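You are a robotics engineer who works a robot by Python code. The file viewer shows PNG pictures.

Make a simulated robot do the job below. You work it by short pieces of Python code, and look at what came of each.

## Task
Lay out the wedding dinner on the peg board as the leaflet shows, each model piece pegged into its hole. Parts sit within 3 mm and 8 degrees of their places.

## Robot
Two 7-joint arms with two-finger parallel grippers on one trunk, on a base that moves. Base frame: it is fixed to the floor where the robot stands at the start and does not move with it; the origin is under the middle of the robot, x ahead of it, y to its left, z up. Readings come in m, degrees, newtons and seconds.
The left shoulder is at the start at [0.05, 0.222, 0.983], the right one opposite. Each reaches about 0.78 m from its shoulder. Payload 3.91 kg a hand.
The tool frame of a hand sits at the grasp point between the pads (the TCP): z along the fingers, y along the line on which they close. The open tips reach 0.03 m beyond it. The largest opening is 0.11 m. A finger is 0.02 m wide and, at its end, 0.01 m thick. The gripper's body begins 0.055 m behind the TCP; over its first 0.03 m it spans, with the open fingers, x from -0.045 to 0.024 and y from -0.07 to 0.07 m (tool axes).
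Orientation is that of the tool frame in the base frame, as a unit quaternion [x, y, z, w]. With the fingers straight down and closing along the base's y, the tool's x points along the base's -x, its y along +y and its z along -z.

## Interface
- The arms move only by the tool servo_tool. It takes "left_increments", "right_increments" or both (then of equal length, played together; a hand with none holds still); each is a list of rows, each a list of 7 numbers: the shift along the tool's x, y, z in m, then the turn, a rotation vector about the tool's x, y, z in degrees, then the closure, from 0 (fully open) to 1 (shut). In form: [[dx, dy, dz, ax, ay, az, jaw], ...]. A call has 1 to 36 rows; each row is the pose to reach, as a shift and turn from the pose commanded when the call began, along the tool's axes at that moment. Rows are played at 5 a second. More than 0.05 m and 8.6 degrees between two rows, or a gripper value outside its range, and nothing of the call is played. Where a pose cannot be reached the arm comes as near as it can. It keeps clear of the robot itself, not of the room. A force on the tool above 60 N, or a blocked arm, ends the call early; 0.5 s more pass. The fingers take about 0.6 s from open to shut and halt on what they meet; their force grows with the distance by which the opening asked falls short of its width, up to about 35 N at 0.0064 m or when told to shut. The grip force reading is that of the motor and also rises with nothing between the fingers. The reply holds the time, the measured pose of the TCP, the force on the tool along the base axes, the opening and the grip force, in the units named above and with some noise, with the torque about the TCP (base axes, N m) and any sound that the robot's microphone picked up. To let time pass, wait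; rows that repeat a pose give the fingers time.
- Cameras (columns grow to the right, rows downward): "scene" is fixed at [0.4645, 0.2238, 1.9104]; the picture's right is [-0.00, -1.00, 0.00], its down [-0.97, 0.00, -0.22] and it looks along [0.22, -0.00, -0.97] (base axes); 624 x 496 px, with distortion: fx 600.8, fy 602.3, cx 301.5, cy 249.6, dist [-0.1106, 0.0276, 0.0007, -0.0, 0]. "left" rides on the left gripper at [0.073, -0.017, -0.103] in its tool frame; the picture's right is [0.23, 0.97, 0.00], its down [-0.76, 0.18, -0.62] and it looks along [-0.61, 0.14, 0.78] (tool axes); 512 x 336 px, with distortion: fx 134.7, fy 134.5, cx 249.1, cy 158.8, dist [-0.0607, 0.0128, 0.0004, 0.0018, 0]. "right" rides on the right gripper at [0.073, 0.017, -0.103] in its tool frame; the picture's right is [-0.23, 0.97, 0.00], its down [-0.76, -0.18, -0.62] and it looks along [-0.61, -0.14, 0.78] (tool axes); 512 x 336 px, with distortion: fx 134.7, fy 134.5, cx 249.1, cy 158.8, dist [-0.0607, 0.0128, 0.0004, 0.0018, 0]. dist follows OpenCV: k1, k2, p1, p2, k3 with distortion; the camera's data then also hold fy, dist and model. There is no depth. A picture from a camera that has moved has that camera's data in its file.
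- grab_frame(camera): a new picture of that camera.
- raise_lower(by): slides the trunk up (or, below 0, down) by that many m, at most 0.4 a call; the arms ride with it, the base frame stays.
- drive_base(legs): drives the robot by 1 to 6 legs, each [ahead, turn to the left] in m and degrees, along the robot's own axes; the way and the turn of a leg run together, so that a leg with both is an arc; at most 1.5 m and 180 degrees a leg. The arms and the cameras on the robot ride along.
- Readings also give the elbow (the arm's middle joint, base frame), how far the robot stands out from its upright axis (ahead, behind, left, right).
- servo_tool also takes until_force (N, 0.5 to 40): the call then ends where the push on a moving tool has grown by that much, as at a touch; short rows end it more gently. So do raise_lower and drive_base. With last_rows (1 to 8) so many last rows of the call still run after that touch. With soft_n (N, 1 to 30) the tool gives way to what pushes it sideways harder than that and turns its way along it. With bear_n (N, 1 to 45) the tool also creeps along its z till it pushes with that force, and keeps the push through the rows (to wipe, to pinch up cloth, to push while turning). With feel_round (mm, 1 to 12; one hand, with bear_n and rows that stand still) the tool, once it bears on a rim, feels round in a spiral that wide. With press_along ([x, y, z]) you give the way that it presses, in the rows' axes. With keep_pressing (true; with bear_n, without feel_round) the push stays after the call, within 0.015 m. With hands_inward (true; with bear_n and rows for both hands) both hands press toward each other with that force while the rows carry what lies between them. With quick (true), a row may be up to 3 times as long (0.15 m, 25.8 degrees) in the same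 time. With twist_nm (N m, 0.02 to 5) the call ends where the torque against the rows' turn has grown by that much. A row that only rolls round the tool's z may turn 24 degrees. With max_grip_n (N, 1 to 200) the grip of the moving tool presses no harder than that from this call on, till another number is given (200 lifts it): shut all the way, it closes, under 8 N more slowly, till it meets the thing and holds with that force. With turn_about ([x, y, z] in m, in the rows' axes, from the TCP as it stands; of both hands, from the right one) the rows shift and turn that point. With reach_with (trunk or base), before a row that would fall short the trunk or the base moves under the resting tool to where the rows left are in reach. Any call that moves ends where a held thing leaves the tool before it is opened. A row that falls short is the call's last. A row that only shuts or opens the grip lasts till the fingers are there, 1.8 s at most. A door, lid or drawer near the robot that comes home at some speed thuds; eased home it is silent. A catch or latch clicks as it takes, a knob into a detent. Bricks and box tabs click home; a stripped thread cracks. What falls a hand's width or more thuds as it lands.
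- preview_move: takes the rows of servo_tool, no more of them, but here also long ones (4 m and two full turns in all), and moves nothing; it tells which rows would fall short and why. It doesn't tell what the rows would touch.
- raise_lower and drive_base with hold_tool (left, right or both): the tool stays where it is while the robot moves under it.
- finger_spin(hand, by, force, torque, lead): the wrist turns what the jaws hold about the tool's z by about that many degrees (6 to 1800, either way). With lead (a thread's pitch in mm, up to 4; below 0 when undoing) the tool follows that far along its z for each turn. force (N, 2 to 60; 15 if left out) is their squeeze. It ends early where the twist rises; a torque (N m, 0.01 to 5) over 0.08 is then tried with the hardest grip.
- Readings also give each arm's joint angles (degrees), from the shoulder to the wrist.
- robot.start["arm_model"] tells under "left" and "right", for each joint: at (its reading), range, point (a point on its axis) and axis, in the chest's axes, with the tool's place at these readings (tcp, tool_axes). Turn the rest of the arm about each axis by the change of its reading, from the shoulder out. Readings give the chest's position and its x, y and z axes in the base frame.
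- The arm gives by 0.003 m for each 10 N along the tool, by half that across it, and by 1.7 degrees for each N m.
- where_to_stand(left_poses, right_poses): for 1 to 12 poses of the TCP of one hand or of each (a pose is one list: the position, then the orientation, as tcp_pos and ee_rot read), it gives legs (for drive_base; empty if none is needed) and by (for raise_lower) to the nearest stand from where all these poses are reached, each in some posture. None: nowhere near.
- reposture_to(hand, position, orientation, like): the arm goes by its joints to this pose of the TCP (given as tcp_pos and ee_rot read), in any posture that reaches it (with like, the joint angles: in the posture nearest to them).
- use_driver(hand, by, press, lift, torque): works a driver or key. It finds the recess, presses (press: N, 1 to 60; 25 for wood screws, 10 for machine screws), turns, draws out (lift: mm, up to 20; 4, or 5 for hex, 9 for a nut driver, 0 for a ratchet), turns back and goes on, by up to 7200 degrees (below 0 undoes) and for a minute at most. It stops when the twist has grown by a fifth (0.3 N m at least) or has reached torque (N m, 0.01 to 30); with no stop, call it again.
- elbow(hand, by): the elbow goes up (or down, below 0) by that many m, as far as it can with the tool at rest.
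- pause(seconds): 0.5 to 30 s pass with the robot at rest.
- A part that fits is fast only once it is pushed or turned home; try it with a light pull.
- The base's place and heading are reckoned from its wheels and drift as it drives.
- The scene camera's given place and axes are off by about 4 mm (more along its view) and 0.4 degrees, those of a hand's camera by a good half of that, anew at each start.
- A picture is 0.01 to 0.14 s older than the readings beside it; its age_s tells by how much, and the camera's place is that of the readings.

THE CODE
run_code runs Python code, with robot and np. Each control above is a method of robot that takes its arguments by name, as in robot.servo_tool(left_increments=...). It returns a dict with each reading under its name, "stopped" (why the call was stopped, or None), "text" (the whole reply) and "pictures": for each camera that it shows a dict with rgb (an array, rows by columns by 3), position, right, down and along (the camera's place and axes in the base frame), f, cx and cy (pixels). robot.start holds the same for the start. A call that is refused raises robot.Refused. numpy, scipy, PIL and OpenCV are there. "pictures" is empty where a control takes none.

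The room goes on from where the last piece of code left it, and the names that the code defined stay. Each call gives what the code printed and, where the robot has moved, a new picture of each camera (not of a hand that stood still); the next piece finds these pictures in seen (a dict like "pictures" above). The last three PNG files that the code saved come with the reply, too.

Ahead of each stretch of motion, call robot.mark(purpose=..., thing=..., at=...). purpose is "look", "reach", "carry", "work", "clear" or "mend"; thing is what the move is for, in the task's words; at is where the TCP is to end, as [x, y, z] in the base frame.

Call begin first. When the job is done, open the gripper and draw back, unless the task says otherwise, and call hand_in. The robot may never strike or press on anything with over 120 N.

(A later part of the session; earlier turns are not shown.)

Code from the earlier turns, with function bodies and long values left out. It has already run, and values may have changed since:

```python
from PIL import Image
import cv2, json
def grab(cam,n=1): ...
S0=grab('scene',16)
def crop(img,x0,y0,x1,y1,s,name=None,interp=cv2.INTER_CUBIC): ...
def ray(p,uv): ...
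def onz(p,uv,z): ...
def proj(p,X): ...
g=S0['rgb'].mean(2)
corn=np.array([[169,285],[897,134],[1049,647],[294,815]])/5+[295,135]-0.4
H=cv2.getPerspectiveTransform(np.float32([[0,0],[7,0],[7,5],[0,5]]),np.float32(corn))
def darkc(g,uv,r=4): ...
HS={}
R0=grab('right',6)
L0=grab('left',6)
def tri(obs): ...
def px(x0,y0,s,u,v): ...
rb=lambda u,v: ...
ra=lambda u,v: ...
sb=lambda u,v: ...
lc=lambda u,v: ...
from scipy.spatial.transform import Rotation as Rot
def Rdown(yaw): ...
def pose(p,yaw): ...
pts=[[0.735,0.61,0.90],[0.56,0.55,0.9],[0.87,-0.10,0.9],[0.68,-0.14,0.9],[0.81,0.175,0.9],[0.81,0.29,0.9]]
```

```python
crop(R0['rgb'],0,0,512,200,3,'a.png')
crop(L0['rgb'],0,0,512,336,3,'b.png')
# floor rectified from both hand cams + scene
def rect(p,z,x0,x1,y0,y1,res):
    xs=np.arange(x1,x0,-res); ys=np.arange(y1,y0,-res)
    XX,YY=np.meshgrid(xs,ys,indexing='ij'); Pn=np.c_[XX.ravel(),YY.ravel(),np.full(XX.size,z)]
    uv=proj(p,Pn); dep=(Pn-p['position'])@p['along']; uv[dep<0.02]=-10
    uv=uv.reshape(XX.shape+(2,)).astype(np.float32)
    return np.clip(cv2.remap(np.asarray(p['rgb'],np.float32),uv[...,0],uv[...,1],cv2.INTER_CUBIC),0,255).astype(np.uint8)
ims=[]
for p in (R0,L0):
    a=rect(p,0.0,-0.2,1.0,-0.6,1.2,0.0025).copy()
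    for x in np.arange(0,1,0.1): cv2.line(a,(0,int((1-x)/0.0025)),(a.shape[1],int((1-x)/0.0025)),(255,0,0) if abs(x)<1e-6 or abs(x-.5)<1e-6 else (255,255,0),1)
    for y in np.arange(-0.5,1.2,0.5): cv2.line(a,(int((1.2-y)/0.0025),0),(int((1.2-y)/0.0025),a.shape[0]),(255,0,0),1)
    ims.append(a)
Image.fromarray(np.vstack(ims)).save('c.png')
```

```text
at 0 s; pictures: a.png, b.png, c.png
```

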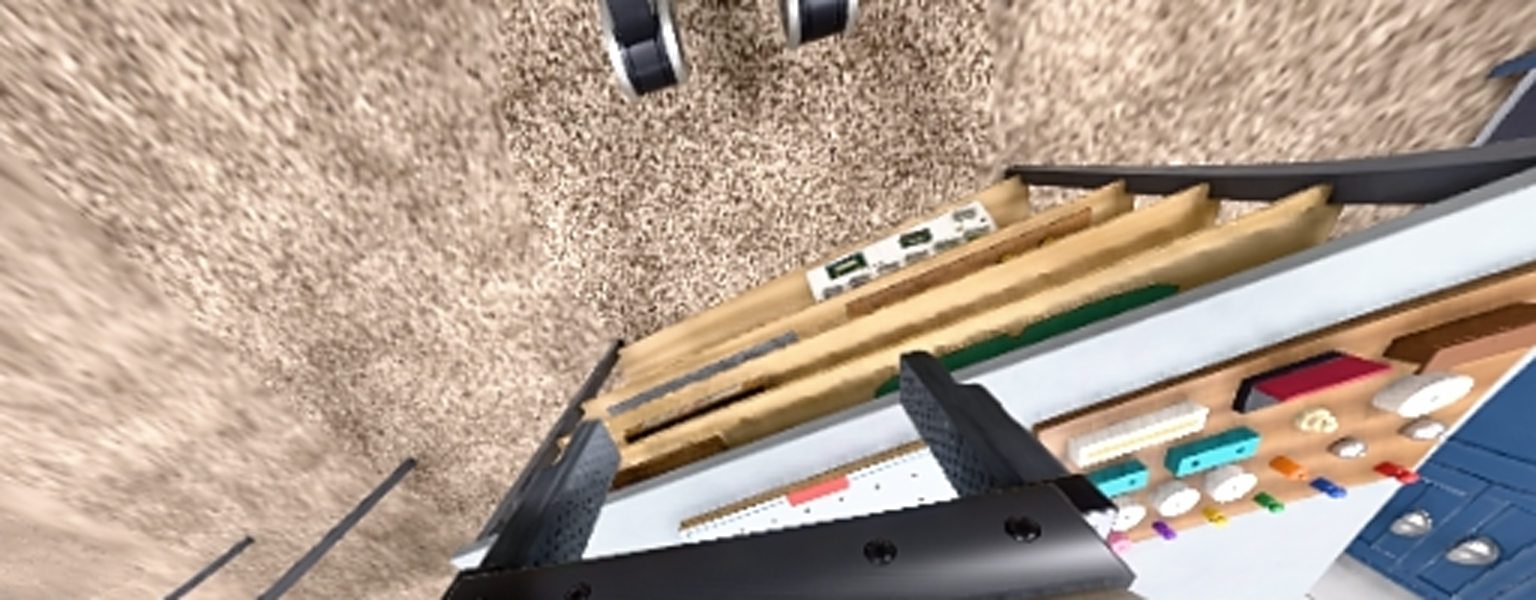

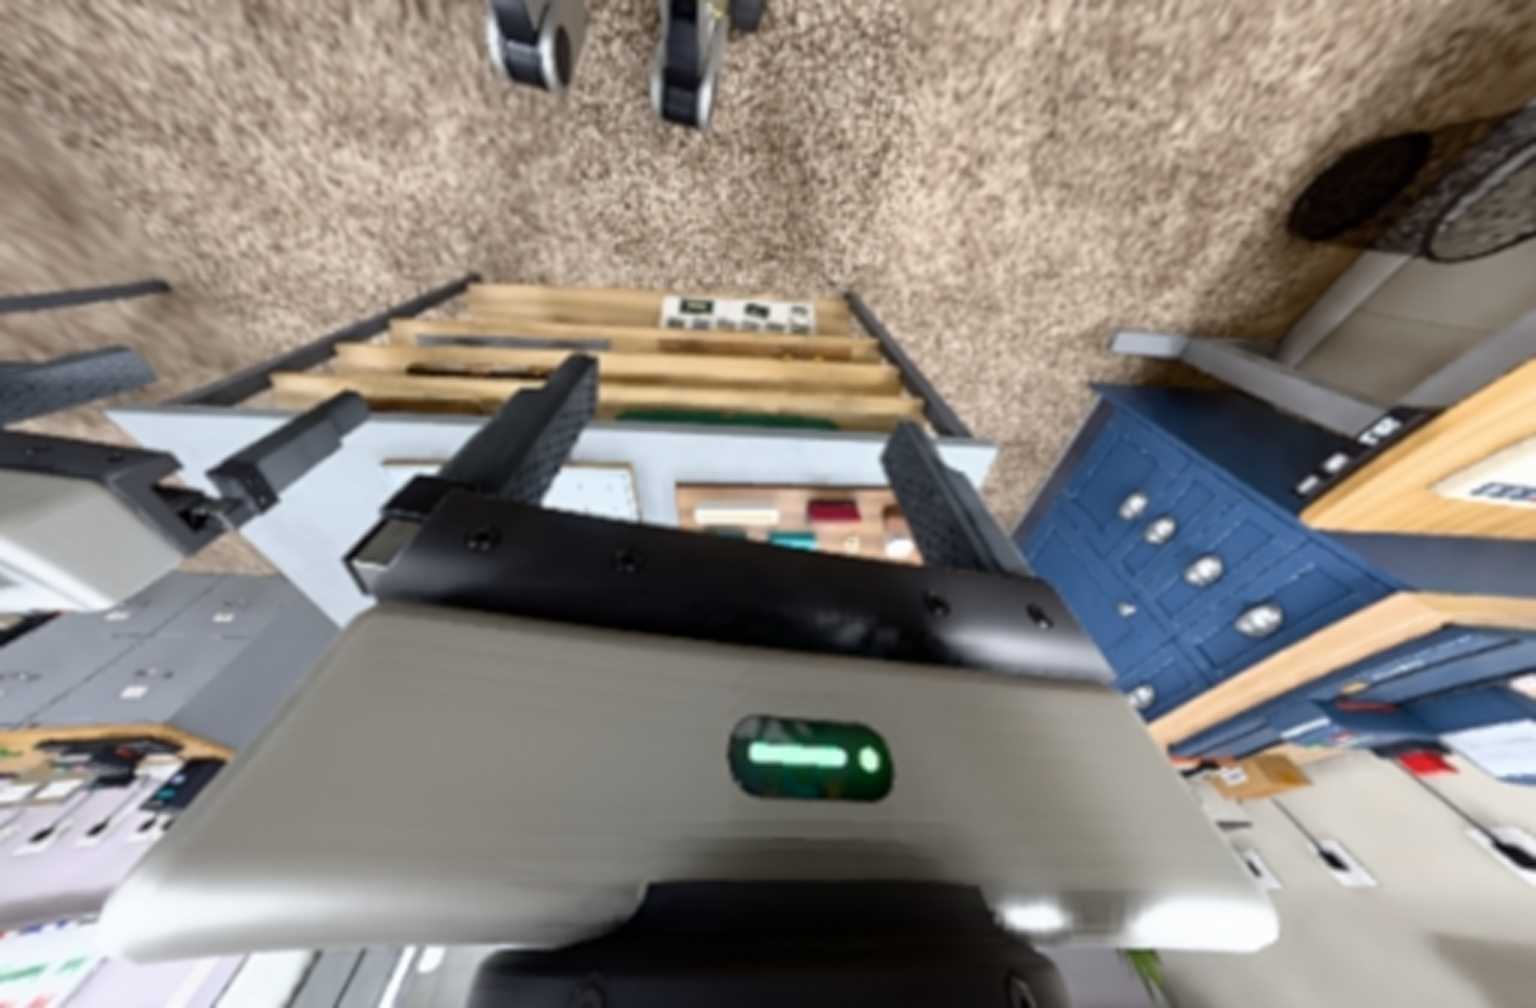

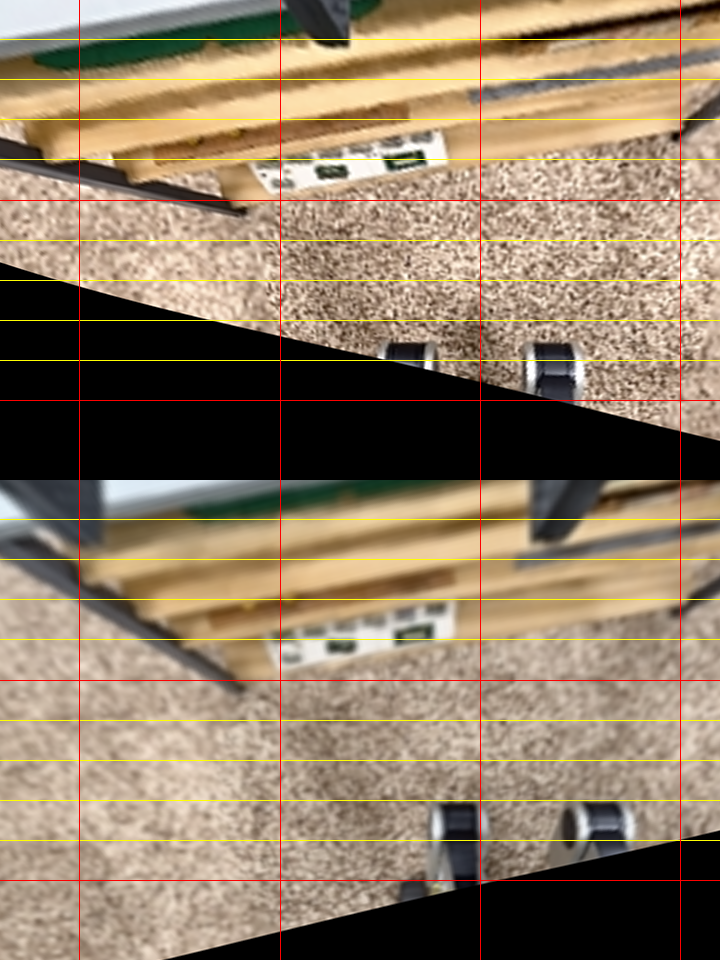

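```python
AM=robot.start['arm_model']['right']
def fk(q,AM=AM):
    Rm=np.eye(3); t=np.zeros(3); pts=[]
    for i in range(7):
        a=np.array(AM['axis'][i]); p=np.array(AM['point'][i]); pts.append(Rm@p+t)
        Ri=Rot.from_rotvec(a/np.linalg.norm(a)*np.radians(q[i]-AM['at'][i])).as_matrix()
        t=Rm@(p-Ri@p)+t; Rm=Rm@Ri
    return Rm@np.array(AM['tcp'])+t, Rm@np.array(AM['tool_axes']).T, pts
from scipy.optimize import least_squares
lo=np.array(AM['range'])[:,0]; hi=np.array(AM['range'])[:,1]
def ik(p,Rt,q0):
    def f(q):
        P_,R_,_=fk(q)
        return np.r_[(P_-p)*100,Rot.from_matrix(R_@Rt.T).as_rotvec()*20,0.05*((q-(lo+hi)/2)/((hi-lo)/2))**3]
    s=least_squares(f,np.clip(q0,lo+.01,hi-.01),bounds=(lo,hi),max_nfev=60)
    return s.x,np.linalg.norm(s.fun[:6])
tests=[('red',[0.737,0.612,0.885],282),('bar',[0.56,0.54,0.885],282),('stage',[0.585,0.433,0.885],372),('head',[0.615,0.305,0.885],282),('dome',[0.805,0.29,0.885],282),
('stageP',[0.875,-0.085,0.885],192),('stagePhi',[0.875,-0.085,0.94],192),('barP',[0.64,0.14,0.885],192),('buf',[0.67,-0.085,0.885],282),('buf2',[0.745,-0.13,0.885],192),('pink',[0.815,0.175,0.885],282),('t24',[0.675,0.063,0.885],282)]
for (bx,by,hd,zc) in [(0.21,0.21,75,1.10),(0.21,0.21,60,1.10),(0.21,0.22,90,1.10),(0.21,0.21,75,1.16)]:
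    print(bx,by,hd,zc); Rb=Rot.from_euler('z',hd,degrees=True)
    for n,p,yaw in tests:
        pl=Rb.inv().apply(np.array(p)-[bx,by,zc]); Rt=(Rb.inv()*Rdown(yaw)).as_matrix()
        q,e=ik(pl,Rt,np.array([80,60,-70,70,-20,90,0.]))
        el=Rb.apply(fk(q)[2][3])+[bx,by,zc]
        print('  ',n,q.round(0),round(e,3),el.round(2))
```

```text
0.21 0.21 75 1.1
   red [ 90.  54. -96.  67. -88.  85. -14.] 0.0 [0.71 0.33 1.1 ]
   bar [ 92.  59. -97. 112. -91.  84.  26.] 0.0 [0.72 0.3  1.1 ]
   stage [ 77.  81. -81. 132. -95.  88. -67.] 0.0 [0.74 0.19 1.09]
   head [ 102.  115. -106.  144.  -96.   91.    3.] 0.857 [0.68 0.03 1.07]
   dome [ 45. 117. -68. 107. -77.  66. -35.] 0.0 [0.68 0.06 1.19]
   stageP [  64.  134. -111.   62.  -53.   67.  -20.] 0.001 [ 0.61 -0.03  1.18]
   stagePhi [  64.  138. -100.   62.  -59.   76.  -19.] 0.001 [ 0.6  -0.04  1.19]
   barP [ -31.  147.  -90.  144.   84.   34. -110.] 2.067 [0.64 0.27 1.3 ]
   buf [  24.  147. -134.  110.    5.   30. -157.] 0.0 [0.58 0.05 1.31]
   buf2 [  32.  139. -135.   87.    2.   42.  -60.] 0.002 [0.61 0.03 1.27]
   pink [ 47. 132. -84. 107. -69.  57. -56.] 0.0 [0.63 0.01 1.23]
   t24 [  -3.  147. -106.  132.   35.   20. -164.] 0.001 [0.61 0.16 1.34]
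0.21 0.21 60 1.1
   red [ 90.  23. -96.  41. -85.  86. -25.] 0.0 [0.65 0.34 1.1 ]
   bar [  95.   35. -101.   96.  -87.   81.   19.] 0.0 [0.69 0.29 1.12]
   stage [ 93.  56. -99. 119. -91.  84. -69.] 0.0 [0.72 0.18 1.11]
   head [ 67.  85. -72. 137. -95.  88.  10.] 0.0 [0.7  0.03 1.09]
   dome [ 62.  87. -65. 100. -92.  87. -29.] 0.0 [0.7  0.02 1.09]
   stageP [ 52. 120. -91.  70. -58.  66.  -9.] 0.001 [ 0.61 -0.08  1.18]
   stagePhi [ 46. 124. -82.  70. -57.  72. -10.] 0.0 [ 0.6  -0.08  1.21]
   barP [ 77. 130. -90. 144. -93.  77.  63.] 0.367 [ 0.55 -0.13  1.14]
   buf [  17.  146. -106.  119.  -17.   26. -130.] 0.0 [ 0.55 -0.01  1.33]
   buf2 [  37.  140. -104.   97.  -41.   45.  -23.] 0.002 [ 0.54 -0.08  1.27]
   pink [ 43. 109. -62. 105. -80.  71. -45.] 0.001 [ 0.65 -0.04  1.17]
   t24 [ 53. 142. -87. 135. -82.  56. -51.] 0.0 [ 0.51 -0.11  1.23]
0.21 0.22 90 1.1
   red [ 75.  83. -78.  85. -92.  87. -10.] 0.0 [0.73 0.32 1.09]
   bar [ 64.  87. -69. 126. -94.  87.  28.] 0.0 [0.73 0.31 1.09]
   stage [ 50. 115. -66. 143. -91.  70. -70.] 0.0 [0.71 0.19 1.18]
   head [ 71. 147. -94. 144. -87.  70. -17.] 2.273 [0.61 0.04 1.18]
   dome [ 41. 138. -90. 109. -61.  49. -53.] 0.001 [0.65 0.13 1.26]
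   stageP [  80.  144. -120.   37.  -56.   77.  -35.] 0.0 [0.62 0.04 1.13]
   stagePhi [  71.  144. -120.   37.  -47.   80.  -37.] 0.0 [0.62 0.05 1.17]
   barP [ -36.  130. -113.  138.  -97.  -52.   65.] 0.0 [0.67 0.37 1.25]
   buf [  33.  147. -147.   99.  -11.   35. -138.] 5.957 [0.6  0.12 1.3 ]
   buf2 [  58.  147. -147.   61.  -24.   61.  -45.] 4.392 [0.6  0.05 1.21]
   pink [  33.  144. -108.  103.  -36.   39.  -88.] 0.002 [0.62 0.14 1.29]
   t24 [  -5.  128. -138.  122. -114.  -45.  -17.] 0.005 [0.67 0.27 1.27]
0.21 0.21 75 1.16
   red [ 81.  53. -92.  65. -91.  79. -15.] 0.0 [0.7  0.33 1.13]
   bar [ 80.  58. -94. 110. -99.  80.  25.] 0.0 [0.72 0.3  1.13]
   stage [  62.   79.  -79.  129. -105.   80.  -66.] 0.0 [0.73 0.19 1.13]
   head [  36.  111.  -70.  143. -107.   57.   13.] 0.0 [0.7  0.08 1.24]
   dome [ 38. 112. -72. 105. -79.  55. -34.] 0.001 [0.7  0.08 1.24]
   stageP [  68.  128. -123.   59.  -46.   58.  -24.] 0.0 [ 0.63 -0.02  1.21]
   stagePhi [  65.  134. -111.   62.  -53.   66.  -21.] 0.001 [ 0.61 -0.03  1.24]
   barP [  19.  138.  -99.  142. -114.   14.   81.] 0.0 [0.62 0.08 1.36]
   buf [  38.  144. -138.  108.  -12.   22. -143.] 0.0 [0.58 0.   1.33]
   buf2 [  39.  132. -142.   85.    6.   36.  -63.] 0.001 [0.63 0.01 1.3 ]
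   pink [ 32. 125. -87. 105. -63.  40. -59.] 0.001 [0.66 0.06 1.29]
   t24 [  20.  139. -112.  129.  -40.    8.  -94.] 0.001 [0.62 0.07 1.36]
at 0 s; pictures: none, as the robot has not moved
```

```python
for (sx,sy,hd,zc) in [(0.385,0.19,50,1.10),(0.385,0.19,40,1.10),(0.39,0.19,45,1.14)]:
    Rb=Rot.from_euler('z',hd,degrees=True); bx,by,_=np.array([sx,sy,0])-Rb.apply([0.05,-0.222,0])
    print(round(bx,3),round(by,3),hd,zc)
    for n,p,yaw in tests:
        pl=Rb.inv().apply(np.array(p)-[bx,by,zc]); Rt=(Rb.inv()*Rdown(yaw)).as_matrix()
        q,e=ik(pl,Rt,np.array([80,60,-70,70,-20,90,0.]))
        el=Rb.apply(fk(q)[2][3])+[bx,by,zc]
        print('  ',n,q.round(0),round(e,3),el.round(2))
```

```text
0.183 0.294 50 1.1
   red [ 91.  24. -98.  49. -85.  85. -27.] 0.0 [0.64 0.34 1.1 ]
   bar [  96.   37. -102.  104.  -88.   81.   15.] 0.0 [0.67 0.28 1.12]
   stage [ 92.  59. -98. 123. -92.  84. -78.] 0.0 [0.68 0.16 1.1 ]
   head [ 50.  89. -55. 136. -95.  86.  -5.] 0.0 [0.63 0.02 1.09]
   dome [ 77.  82. -80.  93. -92.  87. -41.] 0.0 [0.65 0.05 1.09]
   stageP [ 30. 101. -66.  41. -55.  75. -24.] 0.002 [ 0.6  -0.01  1.14]
   stagePhi [ 35. 104. -58.  41. -66.  84. -22.] 0.001 [ 0.6  -0.02  1.15]
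   barP [ 54. 128. -77. 135. -86.  63.  47.] 0.0 [ 0.49 -0.07  1.2 ]
   buf [  42.  140.  -97.  103.  -55.   48. -106.] 0.001 [ 0.45 -0.06  1.26]
   buf2 [ 51. 127. -95.  77. -56.  62. -22.] 0.0 [ 0.49 -0.07  1.2 ]
   pink [ 53.  99. -63.  93. -85.  80. -56.] 0.002 [ 0.6  -0.01  1.12]
   t24 [ 53. 134. -83. 122. -79.  60. -65.] 0.0 [ 0.46 -0.07  1.22]
0.204 0.328 40 1.1
   red [ 91.  13. -98.  49. -84.  84. -27.] 0.0 [0.64 0.34 1.1 ]
   bar [  97.   26. -103.  104.  -86.   79.   15.] 0.0 [0.67 0.28 1.13]
   stage [  95.   49. -101.  123.  -91.   82.  -78.] 0.0 [0.68 0.16 1.11]
   head [ 79.  79. -85. 136. -95.  88.  -5.] 0.0 [0.63 0.02 1.09]
   dome [ 86.  72. -90.  93. -91.  86. -41.] 0.0 [0.65 0.05 1.09]
   stageP [ 47.  89. -53.  41. -86.  86. -20.] 0.0 [ 0.59 -0.02  1.1 ]
   stagePhi [ 70.  89. -60.  41. -98.  96. -21.] 0.0 [ 0.59 -0.02  1.1 ]
   barP [ 46. 120. -66. 135. -86.  64.  47.] 0.0 [ 0.49 -0.07  1.2 ]
   buf [  47.  133.  -88.  103.  -65.   56. -100.] 0.0 [ 0.43 -0.08  1.23]
   buf2 [ 40. 120. -83.  77. -55.  61. -22.] 0.0 [ 0.49 -0.07  1.2 ]
   pink [ 62.  87. -65.  93. -91.  87. -56.] 0.0 [ 0.6  -0.02  1.09]
   t24 [ 50. 125. -75. 122. -80.  63. -64.] 0.0 [ 0.46 -0.08  1.2 ]
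0.198 0.312 45 1.14
   red [ 86.  18. -96.  49. -88.  82. -27.] 0.0 [0.65 0.34 1.12]
   bar [  90.   31. -102.  103.  -93.   78.   16.] 0.0 [0.67 0.28 1.13]
   stage [ 86.  53. -99. 122. -99.  81. -77.] 0.0 [0.69 0.17 1.12]
   head [  61.   83.  -75.  135. -103.   83.   -4.] 0.0 [0.63 0.02 1.12]
   dome [ 74.  77. -83.  93. -94.  82. -40.] 0.0 [0.65 0.05 1.12]
   stageP [ 26.  95. -58.  42. -63.  73. -23.] 0.0 [ 0.61 -0.02  1.15]
   stagePhi [ 36.  98. -56.  44. -71.  81. -20.] 0.001 [ 0.6  -0.02  1.17]
   barP [ 39. 121. -73. 135. -93.  53.  51.] 0.0 [ 0.52 -0.06  1.25]
   buf [  46.  133.  -98.  103.  -63.   46. -101.] 0.001 [ 0.46 -0.07  1.27]
   buf2 [ 46. 120. -96.  77. -53.  55. -23.] 0.0 [ 0.51 -0.07  1.23]
   pink [ 30.  93. -45.  94. -88.  75. -56.] 0.001 [ 0.61 -0.01  1.15]
   t24 [ 43. 126. -82. 122. -82.  50. -62.] 0.0 [ 0.49 -0.06  1.26]
at 0 s; pictures: none, as the robot has not moved
```

```python
def arc(s,leg):
    x,y,h=s; a,t=leg; tr=np.radians(t); c=a*np.sinc(tr/2/np.pi); d=np.radians(h)+tr/2
    return np.array([x+c*np.cos(d),y+c*np.sin(d),h+t])
s0=[0.003,0.0002,-0.3]
sol=least_squares(lambda v:(arc(arc(s0,[0.09,v[0]]),v[1:])-[0.198,0.32,42])*[100,100,1],[80,0.3,-40]).x
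legs=[[0.09,float(sol[0])],[float(sol[1]),float(sol[2])]]; print(legs)
robot.mark(purpose='reach',thing='stage (model piece in the tray)',at=[0.585,0.433,0.89])
r=robot.raise_lower(by=0.12); print(r['stopped'])
r=robot.drive_base(legs=legs); print(r['text'])
last=r
```

```text
[[0.09, 84.61945522550394], [0.3037339837700735, -42.31945522550394]]
None
t: 8.4
left_tcp_pos: [0.2264, 0.7188, 1.2851]
left_ee_rot: [-0.377, 0.926, -0.001, 0.0]
left_force: [1.2, 0.8, -0.8]
left_torque: [0.0, 0.0, -0.02]
left_opening: 0.11
left_grasp_force: 0.1
left_joint angles: [-9.2, 140.8, 49.5, 85.7, -35.6, 115.3, -143.2]
left_elbow: [-0.0248, 0.674, 1.3377]
right_tcp_pos: [0.4924, 0.5754, 1.2039]
right_ee_rot: [-0.376, 0.927, 0.0, 0.0]
right_force: [0.9, 0.2, -0.8]
right_torque: [0.01, 0.03, 0.01]
right_opening: 0.1101
right_grasp_force: 0.2
right_joint angles: [122.1, 12.1, -78.1, 72.6, -63.1, 115.3, -110.0]
right_elbow: [0.5818, 0.336, 1.2627]
trunk travel left (down, up): [-0.345, 0.138]
robot x, y, heading: [0.1799, 0.3176, 43.9]
stands out: [0.448, 0.293, 0.473, 0.333]
chest position: [0.1823, 0.3187, 1.1026]
chest axes: [[0.7174, 0.6967, -0.0001], [-0.6967, 0.7174, 0.0001], [0.0002, 0.0, 1.0]]
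at 8 s; pictures: scene, right, left
```

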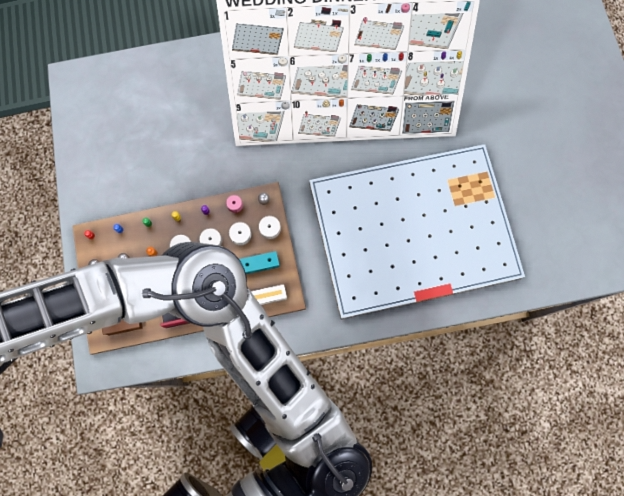

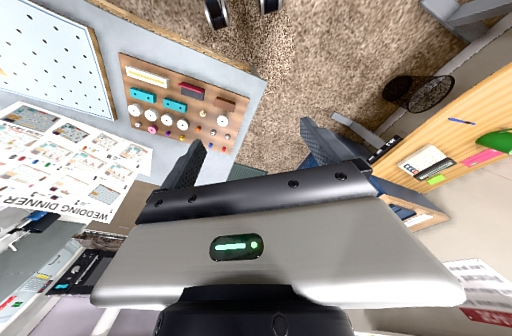

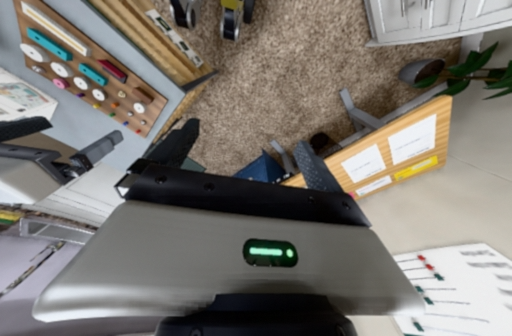

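```python
R1=grab('right',8)
crop(R1['rgb'],0,0,260,170,6,'a.png')
print({k:v for k,v in R1.items() if k!='rgb'})
Xs=onz(S0,[HS[k] for k in HS],0.862)-[0,0,0.012]
a=crop(R1['rgb'],0,0,140,130,9).copy()
for uv in proj(R1,Xs):
    cv2.circle(a,(int((uv[0]+.5)*9),int((uv[1]+.5)*9)),4,(255,0,0),1)
Image.fromarray(a).save('b.png')
```

```text
{'position': array([0.4289, 0.538 , 1.3065]), 'right': array([-5.143e-01,  8.576e-01, -7.000e-04]), 'down': array([0.6708, 0.4028, 0.6227]), 'along': array([ 0.5343,  0.3198, -0.7824]), 'f': 134.7, 'cx': 249.1, 'cy': 158.8, 'fy': 134.5, 'dist': array([-0.0607,  0.0128,  0.0004,  0.0018,  0.    ]), 'model': 'radial', 'age_s': 0.03, 'std': np.float32(4.3255863)}
at 8 s; pictures: a.png, b.png
```

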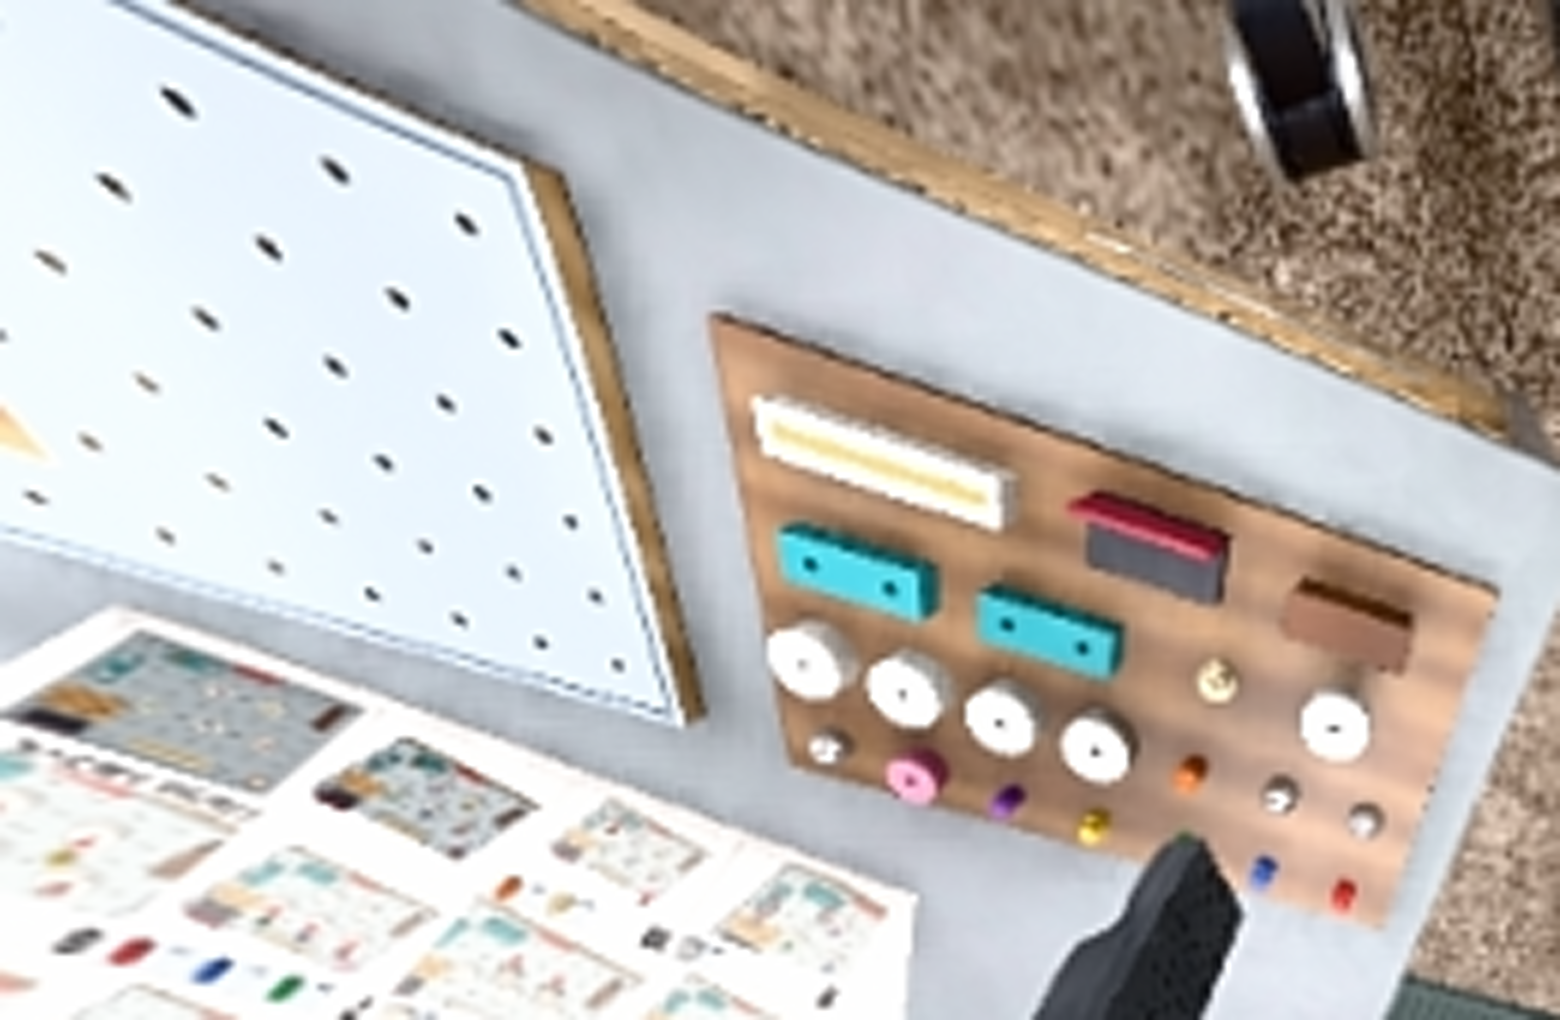

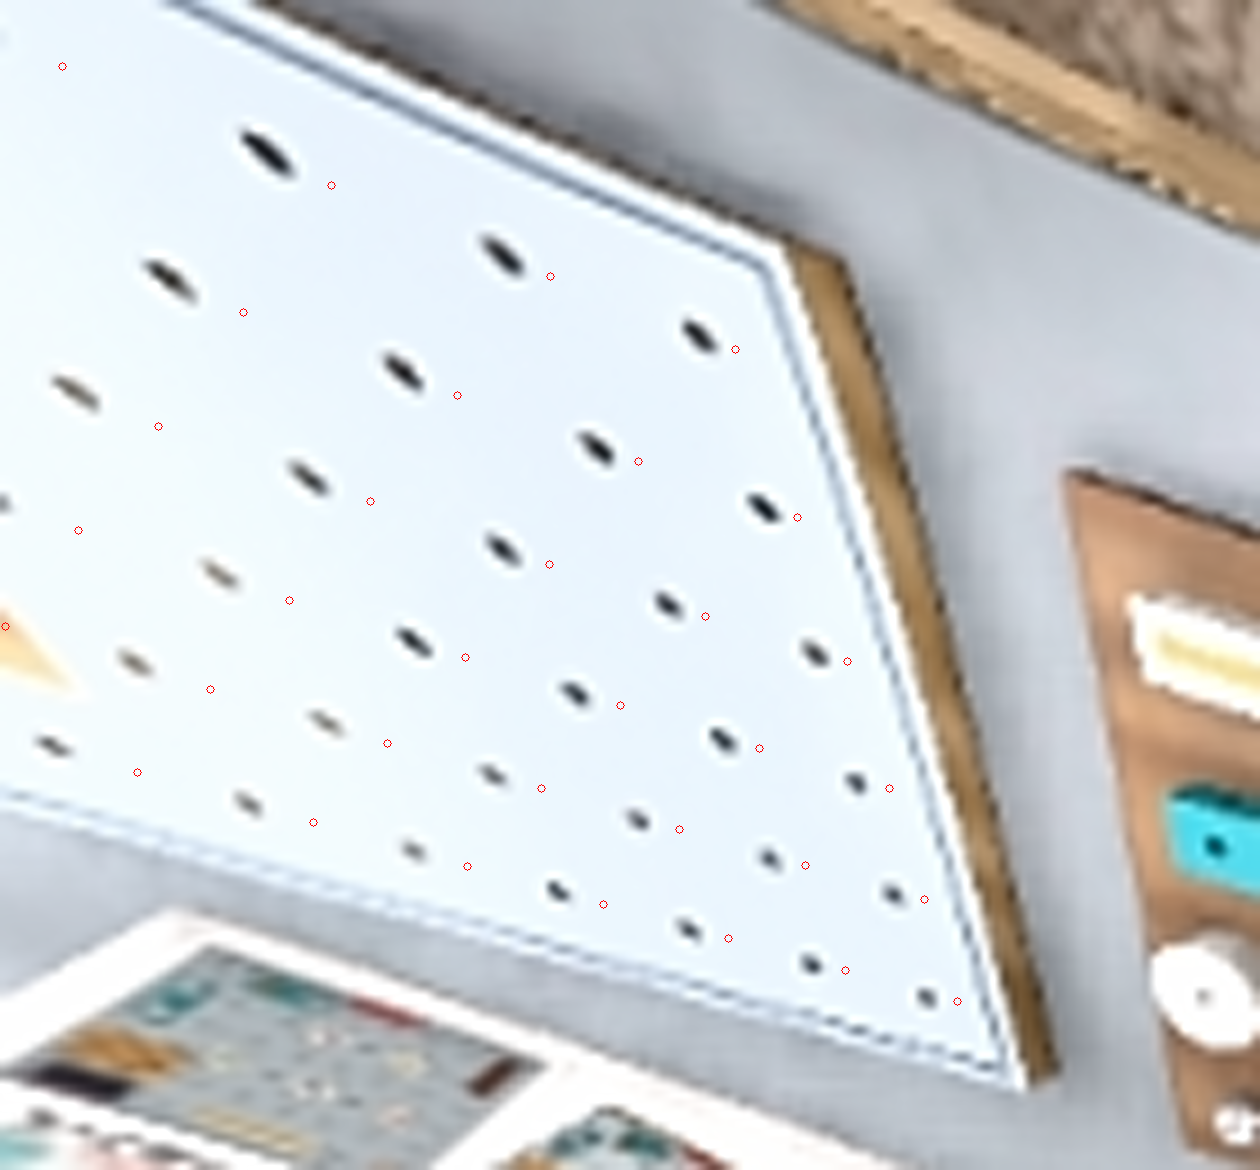

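```python
for i in range(3):
    p=robot.grab_frame(camera='right')['pictures']['right']; print(p['position'],p['right'],p['along'])
def camR(p): 
    M=np.array([p['right'],p['down'],p['along']]).T; U,_,Vt=np.linalg.svd(M); return U@Vt
for rr,p in [(robot.start,robot.start['pictures']['right']),(last,seen['right']),(last,R1)]:
    Rt=Rot.from_quat(rr['right_ee_rot']).as_matrix()
    print((Rt.T@(p['position']-rr['right_tcp_pos'])).round(4),(Rt.T@camR(p)).T.round(4).tolist())
print(last['right_ee_rot'],last['right_tcp_pos'])
g=R1['rgb'].mean(2)
hb={(0,5):(699,337),(1,5):(502,256),(2,5):(266,154),(0,4):(764,509),(1,4):(596,449),(2,4):(403,372),(3,4):(170,280),(0,3):(816,654),(1,3):(668,605),(2,3):(503,550),(3,3):(308,479),(4,3):(76,393),(0,2):(856,783),(1,2):(723,740),(2,2):(575,694),(3,2):(414,642),(4,2):(219,575),(0,1):(893,895),(1,1):(770,860),(2,1):(638,821),(3,1):(492,775),(4,1):(325,722),(5,1):(134,662),(0,0):(927,997),(1,0):(812,965),(2,0):(689,929),(3,0):(558,891),(4,0):(413,850),(5,0):(248,804),(6,0):(53,746)}
H1={k:darkc(g,px(0,0,9,*v),r=4) for k,v in hb.items()}
def board(k,B,pitch=0.04):
    a=np.radians(B[3]); ev=np.array([np.cos(a),np.sin(a),0]); eu=np.array([np.sin(a),-np.cos(a),0])
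    return np.array(B[:3])+eu*(k[0]-3.5)*pitch+ev*(2.5-k[1])*pitch
s=least_squares(lambda B:(proj(R1,[board(k,B) for k in H1])-np.array(list(H1.values()))).ravel(),[0.75,0,0.85,12])
print(s.x,np.std(s.fun)); B=s.x
s=least_squares(lambda B:(proj(S0,[board(k,B) for k in HS])-np.array(list(HS.values()))).ravel(),[0.75,0,0.85,12]); print(s.x,np.std(s.fun))
```

```text
[0.4289 0.538  1.3065] [-5.143e-01  8.576e-01 -7.000e-04] [ 0.5343  0.3198 -0.7824]
[0.4289 0.538  1.3065] [-5.143e-01  8.576e-01 -7.000e-04] [ 0.5343  0.3198 -0.7824]
[0.4289 0.538  1.3065] [-5.143e-01  8.576e-01 -7.000e-04] [ 0.5343  0.3198 -0.7824]
[ 0.0731  0.0181 -0.103 ] [[-0.2269, 0.9739, 0.0019], [-0.7622, -0.1764, -0.6228], [-0.6062, -0.1428, 0.7824]]
[ 0.0716  0.0174 -0.1026] [[-0.2284, 0.9736, 0.0007], [-0.7619, -0.1783, -0.6227], [-0.6061, -0.1428, 0.7824]]
[ 0.0716  0.0174 -0.1026] [[-0.2284, 0.9736, 0.0007], [-0.7619, -0.1783, -0.6227], [-0.6061, -0.1428, 0.7824]]
[-0.376, 0.927, 0.0, 0.0] [0.4924, 0.5754, 1.2039]
[ 0.74434824  0.01207004  0.8570101  11.08558418] 0.14142570952583983
[ 0.74717524  0.0166832   0.86387122 12.30677618] 0.27395883607239596
at 8 s; pictures: none, as the robot has not moved
```

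```python
MP=np.array([0.073,0.0172,-0.103])
M_=np.array([[-0.2277,0.9737,0.0012],[-0.7621,-0.1774,-0.6228],[-0.6061,-0.1428,0.7824]]).T
U,_,Vt=np.linalg.svd(M_); MR=U@Vt
def toolpose(p):
    Rt=camR(p)@MR.T; return p['position']-Rt@MP,Rt
def withpose(p,pos,Rc):
    q=dict(p); q['position']=np.array(pos); q['right'],q['down'],q['along']=Rc[:,0],Rc[:,1],Rc[:,2]; return q
CAL=np.zeros(6)   # hand camera correction, in tool axes: shift (m), turn (rad)
def cor(p,c=None):
    c=CAL if c is None else c
    t,Rt=toolpose(p); return withpose(p,t+Rt@(MP+c[:3]),Rt@Rot.from_rotvec(c[3:]).as_matrix()@MR)
r1=lambda u,v:px(0,0,6,u,v)
gs=S0['rgb'].mean(2); g1=R1['rgb'].mean(2); g0=R0['rgb'].mean(2)
OBS=[]  # (view name, key, uv, sigma)
VIEWS={'S0':S0,'R0':R0,'R1':R1}
for k in HS: OBS.append(('S0',k,HS[k],0.12))
for k in H1: OBS.append(('R1',k,H1[k],0.2))
for k,uv in [((1,5),(918,307)),((2,5),(819,339)),((3,5),(723,372)),((4,5),(632,402)),((5,5),(545,429)),((6,5),(460,455))]: OBS.append(('R0',k,rb(*uv),0.4))
T={'tA_L':((657,531),(1082,648),(571,586)),'tA_R':((769,509),(1007,625),(437,625)),'tB_L':((935,472),(889,588),(247,681)),'tB_R':((1047,450),(810,564),None),
 'w0':((270,614),(1333,728),(1155,430)),'w1':((601,375),(1094,750),(553,699)),'w2':((750,343),(999,722),(383,749)),'w3':((898,313),(902,693),(233,786)),'w4':((1046,281),(802,664),None),'pink':((869,162),(910,778),None)}
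for k,(a,b,c) in T.items():
    OBS.append(('S0',k,darkc(gs,sb(*a),3),0.15)); OBS.append(('R1',k,darkc(g1,r1(*b),2),0.25))
    if c: OBS.append(('R0',k,ra(*c),0.4))
T2={'trNL':((155,922),(1499,594),None),'trNR':((1228,692),(711,319),None),'trFR':((1091,60),(789,764),None),'trFL':((65,277),(1384,928),None),
'stTL':((503,771),(1222,548),(1026,333)),'stFL':((505,689),(1221,604),None),'stFR':((694,651),(1087,561),None),
'barFL':((205,757),(1403,671),None),'barFR':((388,716),(1283,628),(1118,350)),'barNR':((398,787),(1298,585),(1160,285)),'barNL':((215,824),(1411,632),None),
'hdFL':((806,640),(1000,529),None),'hdFR':((1120,572),(757,454),(92,637)),'hdNL':((820,709),(1001,479),(476,462)),'hdNR':((1134,641),(751,400),None),
'orange':((452,403),(1188,780),(757,659)),'cake':((468,575),(1216,684),(826,503)),'red':((140,318),(1343,900),(1085,667)),'blue':((286,289),(1263,879),(868,712)),'yellow':((576,226),(1091,833),(513,793)),'purple':((723,194),(1003,807),(358,838))}
for k,(a,b,c) in T2.items():
    OBS.append(('S0',k,sb(*a),0.6)); OBS.append(('R1',k,r1(*b),0.6))
    if c: OBS.append(('R0',k,ra(*c),0.7))
LM={}
for k in list(T)+list(T2): LM[k]=onz(S0,[o[2] for o in OBS if o[0]=='S0' and o[1]==k][0],0.875)[0]
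SC=np.zeros(6); D0=np.zeros(3); PITCH=0.04
def scor(p,c=None):
    c=SC if c is None else c
    return withpose(p,p['position']+c[:3],Rot.from_rotvec(c[3:]).as_matrix()@camR(p))
def pre(p,d):
    Rz=Rot.from_euler('z',d[2]).as_matrix(); return withpose(p,Rz@p['position']+[d[0],d[1],0],Rz@camR(p))
from scipy.sparse import lil_matrix
def BA(freepitch=False,verbose=True):
    global CAL,SC,D0,B,PITCH
    keys=[k for k in LM if any(o[1]==k for o in OBS)]; idx={k:i for i,k in enumerate(keys)}
    hv=[v for v in VIEWS if v[0]=='R' and v!='R0']
    byv={v:[o for o in OBS if o[0]==v] for v in VIEWS}
    byv={v:(l,np.array([o[2] for o in l]),np.array([o[3] for o in l])[:,None]) for v,l in byv.items() if l}
    def f(x,det=False):
        cal,sc,d0,b,pt=x[:6],x[6:12],x[12:15],x[15:19],x[19]; L=x[20:].reshape(-1,3); out=[]; D={}
        for v,(l,uv,sg) in byv.items():
            p=VIEWS[v]
            p=scor(p,sc) if v[0]=='S' else (pre(cor(p,cal),d0) if v=='R0' else cor(p,cal))
            X=[board(o[1],b,pt) if isinstance(o[1],tuple) else L[idx[o[1]]] for o in l]
            e=proj(p,X)-uv; D[v]=e; out.append((e/sg).ravel())
        if det: return D
        out+= [cal[:3]/0.0023,cal[3:]/np.radians(0.25),sc[:3]/[0.02,0.02,0.008],sc[3:]/np.radians([0.5,0.5,2]),d0/[0.02,0.02,0.04],[(pt-0.04)/(0.001 if freepitch else 1e-5)],(L-L0_).ravel()/0.05]
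        return np.concatenate(out)
    L0_=np.array([LM[k] for k in keys])
    x0=np.r_[CAL,SC,D0,B,PITCH,L0_.ravel()]
    s=least_squares(f,x0,loss='soft_l1',x_scale='jac',max_nfev=40); x=s.x
    CAL,SC,D0,B,PITCH=x[:6],x[6:12],x[12:15],x[15:19],x[19]
    for k in keys: LM[k]=x[20+3*idx[k]:23+3*idx[k]]
    if verbose:
        sd=np.sqrt(np.diag(np.linalg.pinv(s.jac.T@s.jac)))
        print('CAL mm',(CAL[:3]*1e3).round(2),'deg',np.degrees(CAL[3:]).round(3),'+-',(sd[:3]*1e3).round(2),np.degrees(sd[3:6]).round(2)); print('SC',SC[:3].round(4),np.degrees(SC[3:]).round(2),'D0',D0.round(4))
        print('B',B.round(4),'+-',sd[15:19].round(4),'pitch',round(PITCH,5)); print({v:round(float(np.sqrt((e**2).mean())),2) for v,e in f(x,True).items()})
    return f(x,True)
BA()
for k,v in LM.items(): print(k,v.round(4))
```

```text
CAL mm [ 0.05  0.31 -0.87] deg [-0.246  0.003 -0.01 ] +- [2.21 2.24 2.39] [0.06 0.09 0.24]
SC [ 0.0044 -0.0055 -0.005 ] [ 0.38  0.29 -0.93] D0 [ 0.002  -0.0024 -0.007 ]
B [ 0.7432  0.0133  0.8551 11.2566] +- [0.0032 0.0027 0.0024 0.2482] pitch 0.04
{'S0': 0.27, 'R0': 0.27, 'R1': 0.35}
tA_L [0.6587 0.416  0.8698]
tA_R [0.6665 0.3768 0.8697]
tB_L [0.6781 0.3178 0.8701]
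tB_R [0.6857 0.2787 0.87  ]
w0 [0.6318 0.5534 0.87  ]
w1 [0.716  0.4376 0.869 ]
w2 [0.7263 0.3843 0.8697]
w3 [0.7364 0.3314 0.87  ]
w4 [0.7468 0.2784 0.8705]
pink [0.7972 0.3443 0.8546]
trNL [0.5263 0.5993 0.8429]
trNR [0.6023 0.2166 0.8478]
trFR [0.836  0.2626 0.851 ]
trFL [0.763  0.6464 0.8448]
stTL [0.5717 0.4646 0.8883]
stFL [0.6059 0.4722 0.8541]
stFR [0.6177 0.4039 0.8598]
barFL [0.5808 0.5723 0.8756]
barFR [0.5924 0.5074 0.8792]
barNR [0.5699 0.5038 0.8759]
barNL [0.5572 0.5654 0.8828]
hdFL [0.62   0.3633 0.8682]
hdFR [0.6415 0.2535 0.8723]
hdNL [0.5959 0.3587 0.8698]
hdNR [0.618  0.249  0.8704]
orange [0.7047 0.4902 0.8752]
cake [0.6444 0.4845 0.8667]
red [0.7388 0.6064 0.8727]
blue [0.7492 0.5539 0.871 ]
yellow [0.7713 0.4488 0.8686]
purple [0.7821 0.3956 0.8686]
at 8 s; pictures: none, as the robot has not moved
```

```python
def meas():
    p=robot.grab_frame(camera='right')['pictures']['right']; return toolpose(p)
def yawof(Rt,near=280):
    y=np.degrees(np.arctan2(-Rt[1,0],-Rt[0,0])); return y+360*np.round((near-y)/360)
def tiltof(Rt): return np.degrees(Rt[:2,2])
ST={}
ST['p'],ST['R']=toolpose(R1); ST['yaw']=yawof(ST['R'],400); ST['jaw']=0.0
def jawfor(w): return float(np.clip(1-w/0.11,0,1))
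def mkrows(P,Y,J):
    R0_=ST['R']; out=[]
    tilt0=Rot.from_matrix(R0_)*Rdown(ST['yaw']).inv()
    n=len(P)
    for i,(p,y,j) in enumerate(zip(P,Y,J)):
        w=min(1,(i+1)/max(1,min(n,3)))
        Rt=Rot.from_rotvec(tilt0.as_rotvec()*(1-w)+TILT*w)*Rdown(y)
        d=R0_.T@(np.array(p)-ST['p']); rv=(Rot.from_matrix(R0_).inv()*Rt).as_rotvec(degrees=True)
        out.append([*map(float,d),*map(float,rv),float(j)])
    return out,Rt.as_matrix()
TILT=np.zeros(3)
def plan(wps,yaw,jaw,vmax=0.045,wmax=8.3,blend=0.025,ease=True,yspan=(0,1),jspan=(0,1)):
    pts=[ST['p']]+[np.array(w,float) for w in wps]
    # polyline with rounded corners
    D=[pts[0]]
    for a,b,c in zip(pts[:-2],pts[1:-1],pts[2:]):
        la,lc=np.linalg.norm(b-a),np.linalg.norm(c-b); ra_=min(blend,la*0.5); rc=min(blend*2,lc*0.5) if la<lc else min(blend,lc*0.5)
        if la>lc: ra_=min(blend*2,la*0.5)
        A=b+(a-b)/la*ra_; C=b+(c-b)/lc*rc
        D+=list(np.linspace(D[-1],A,30)[1:])
        D+=[(1-t)**2*A+2*t*(1-t)*b+t*t*C for t in np.linspace(0,1,20)[1:]]
    D+=list(np.linspace(D[-1],pts[-1],30)[1:]); D=np.array(D)
    s=np.r_[0,np.cumsum(np.linalg.norm(np.diff(D,axis=0),axis=1))]+np.arange(len(D))*1e-9; L=s[-1]
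    ss=np.linspace(0,L,400); D=np.c_[[np.interp(ss,s,D[:,k]) for k in range(3)]].T
    if isinstance(yspan,float): yspan=(yspan/L,1)
    Y=ST['yaw']+(yaw-ST['yaw'])*np.clip((ss/L-yspan[0])/(yspan[1]-yspan[0]),0,1)
    J=ST['jaw']+(jaw-ST['jaw'])*np.clip((ss/L-jspan[0])/(jspan[1]-jspan[0]),0,1)
    c=np.r_[0,np.cumsum(np.maximum(np.diff(ss)/vmax,np.abs(np.diff(Y))/wmax))]; C=c[-1]
    if ease:
        n=max(3,int(np.ceil(C+1.7))); w=np.ones(n); w[0]=0.5; w[-1]=0.25; w[-2]=min(w[-2],0.6)
        while C/w.sum()>1: w=np.insert(w,1,1.0)
    else: w=np.ones(max(1,int(np.ceil(C))))
    u=np.cumsum(w)/w.sum()*C
    return np.c_[[np.interp(u,c,D[:,k]) for k in range(3)]].T,np.interp(u,c,Y),np.interp(u,c,J)
def run(P,Y,J,quiet=False,**kw):
    global last
    for i in range(0,len(P),36):
        rows,Rt=mkrows(P[i:i+36],Y[i:i+36],J[i:i+36])
        last=robot.servo_tool(right_increments=rows,**kw)
        ST.update(p=np.array(P[i:i+36][-1],float),R=Rt,yaw=float(Y[i:i+36][-1]),jaw=float(J[i:i+36][-1]))
        if last['stopped']: break
    m,Rm=toolpose(last['pictures']['right']) if 'right' in last['pictures'] else meas()
    ST['m'],ST['Rm']=m,Rm
    if not quiet: print('t',last['t'],'tcp',m.round(4),'err mm',((m-ST['p'])*1e3).round(1),'yaw',round(yawof(Rm,ST['yaw']),2),'tilt',tiltof(Rm).round(2),'F',last['right_force'],'T',last['right_torque'],'open',last['right_opening'],'grip',last['right_grasp_force'],'| stop:',last['stopped'])
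    extra=[l for l in last['text'].split('\n') if not l.startswith(('t:','left_','right_','trunk','robot x','stands','chest'))]
    if extra: print('   ',extra)
    return last
def preview(P,Y,J):
    rows,_=mkrows(P,Y,J); return robot.preview_move(right_increments=rows[:36])['text']
PL=plan([[0.595,0.434,0.955]],371.3,jawfor(0.092))
print(len(PL[0]),preview(*PL))
robot.mark(purpose='reach',thing='stage',at=[0.595,0.434,0.882])
run(*PL); print(last['right_joint angles'],last['right_elbow'],last['chest position'],last['pictures'].keys())
R2=grab('right',6); crop(R2['rgb'],60,0,460,200,4,'a.png');
```

```text
9 every row is in reach
t 10.7 tcp [0.5936 0.4338 0.955 ] err mm [-1.4 -0.2 -0. ] yaw 371.27 tilt [0.13 0.18] F [-1.1, -0.1, 0.1] T [-0.02, -0.01, -0.01] open 0.0915 grip 0.0 | stop: None
    ["right joints allow a turn about the tool's z of: [260.0, -90.0]"]
[112.8, 53.9, -108.0, 119.9, -78.2, 84.1, -83.7] [0.6597, 0.153, 1.1677] [0.1823, 0.3189, 1.1021] dict_keys([])
at 11 s; pictures: scene, right, a.png
```

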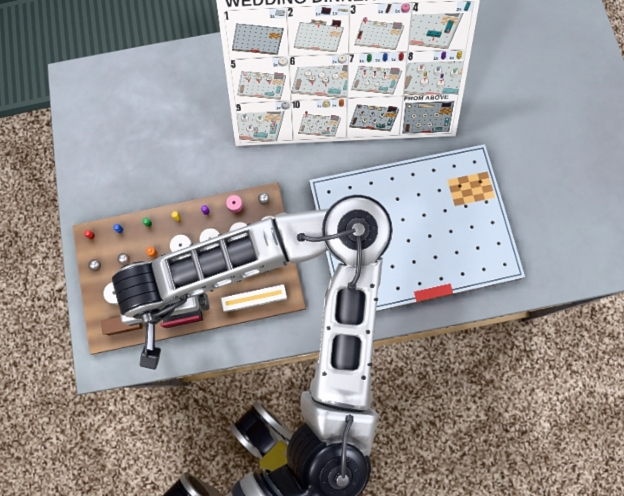

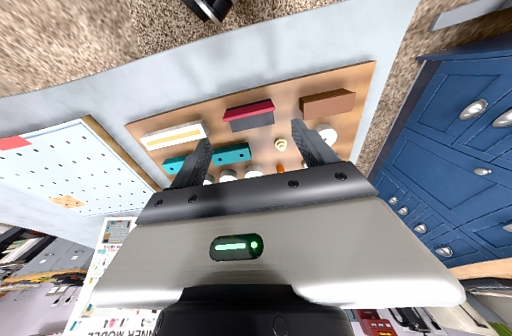

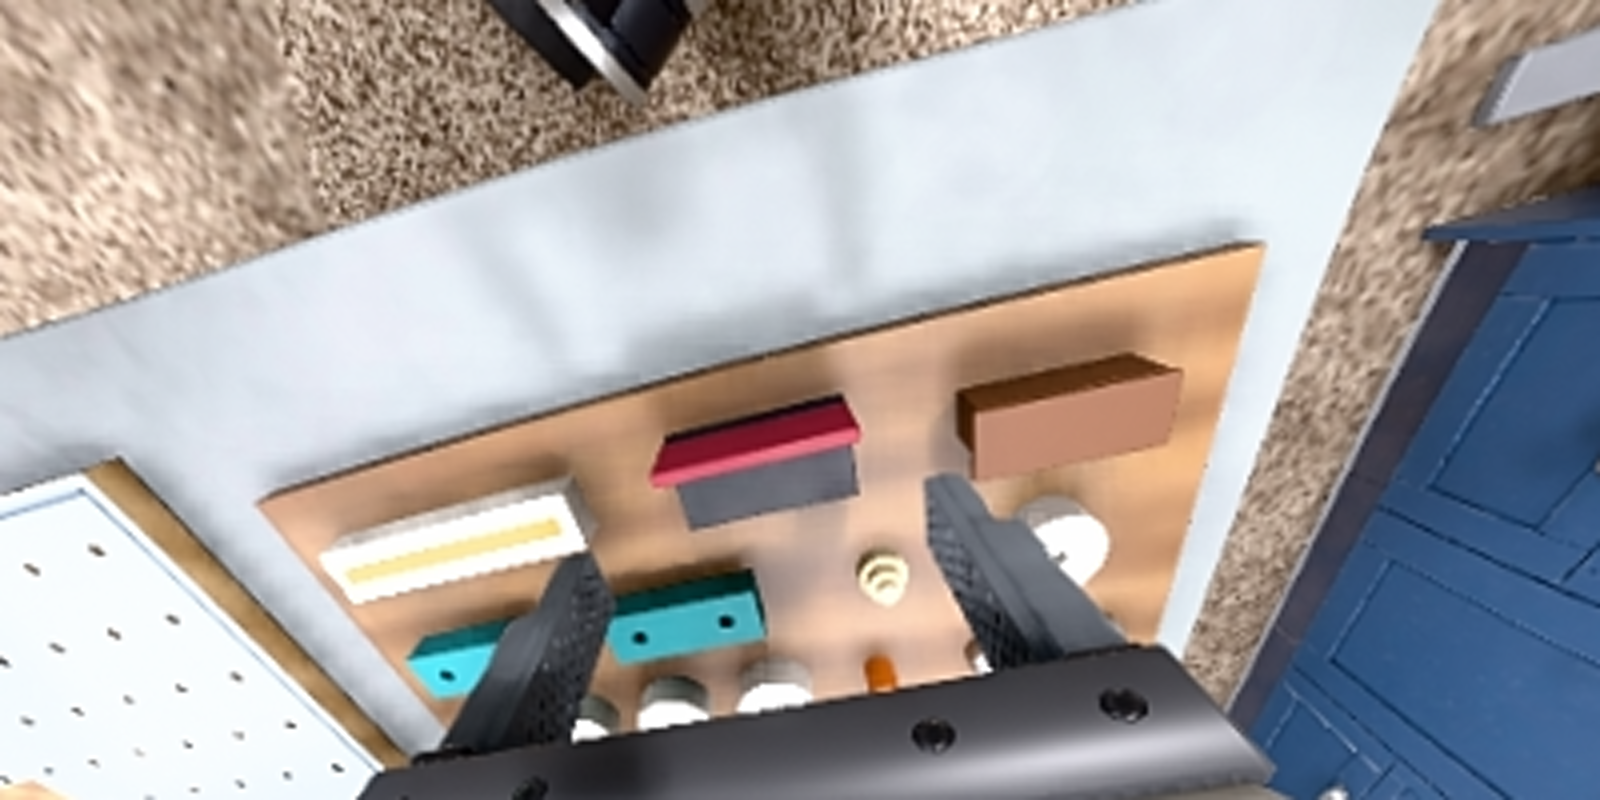

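```python
def show(p,x0,y0,x1,y1,s,name,pts=None,labels=None,gain=None,lines=None):
    img=p['rgb']
    if gain: img=255*(np.clip(img,0,255)/255)**gain
    a=crop(img,x0,y0,x1,y1,s).copy()
    if pts is not None:
        for i,uv in enumerate(proj(p,pts)):
            c=(int(round((uv[0]-x0+.5)*s-.5)),int(round((uv[1]-y0+.5)*s-.5)))
            if 0<=c[0]<a.shape[1] and 0<=c[1]<a.shape[0]:
                cv2.circle(a,c,3,(0,255,0),1)
                if labels: cv2.putText(a,str(labels[i]),(c[0]+5,c[1]-5),0,0.4,(0,120,0),1)
    for l in (lines or []):
        l=np.array(l); l=np.vstack([np.linspace(u,v,8) for u,v in zip(l[:-1],l[1:])])
        uv=(proj(p,l)-[x0,y0]+.5)*s-.5
        cv2.polylines(a,[np.round(uv*16).astype(np.int32)],False,(0,255,0),1,cv2.LINE_AA,4)
    if name: Image.fromarray(a).save(name)
    return a
VIEWS['R2']=R2
show(cor(R2),210,85,370,185,10,'a.png',list(LM.values()),list(LM))
show(cor(R2),0,100,220,225,7,'b.png',list(LM.values())+[board(k,B) for k in HS])
```

```text
at 11 s; pictures: a.png, b.png
```

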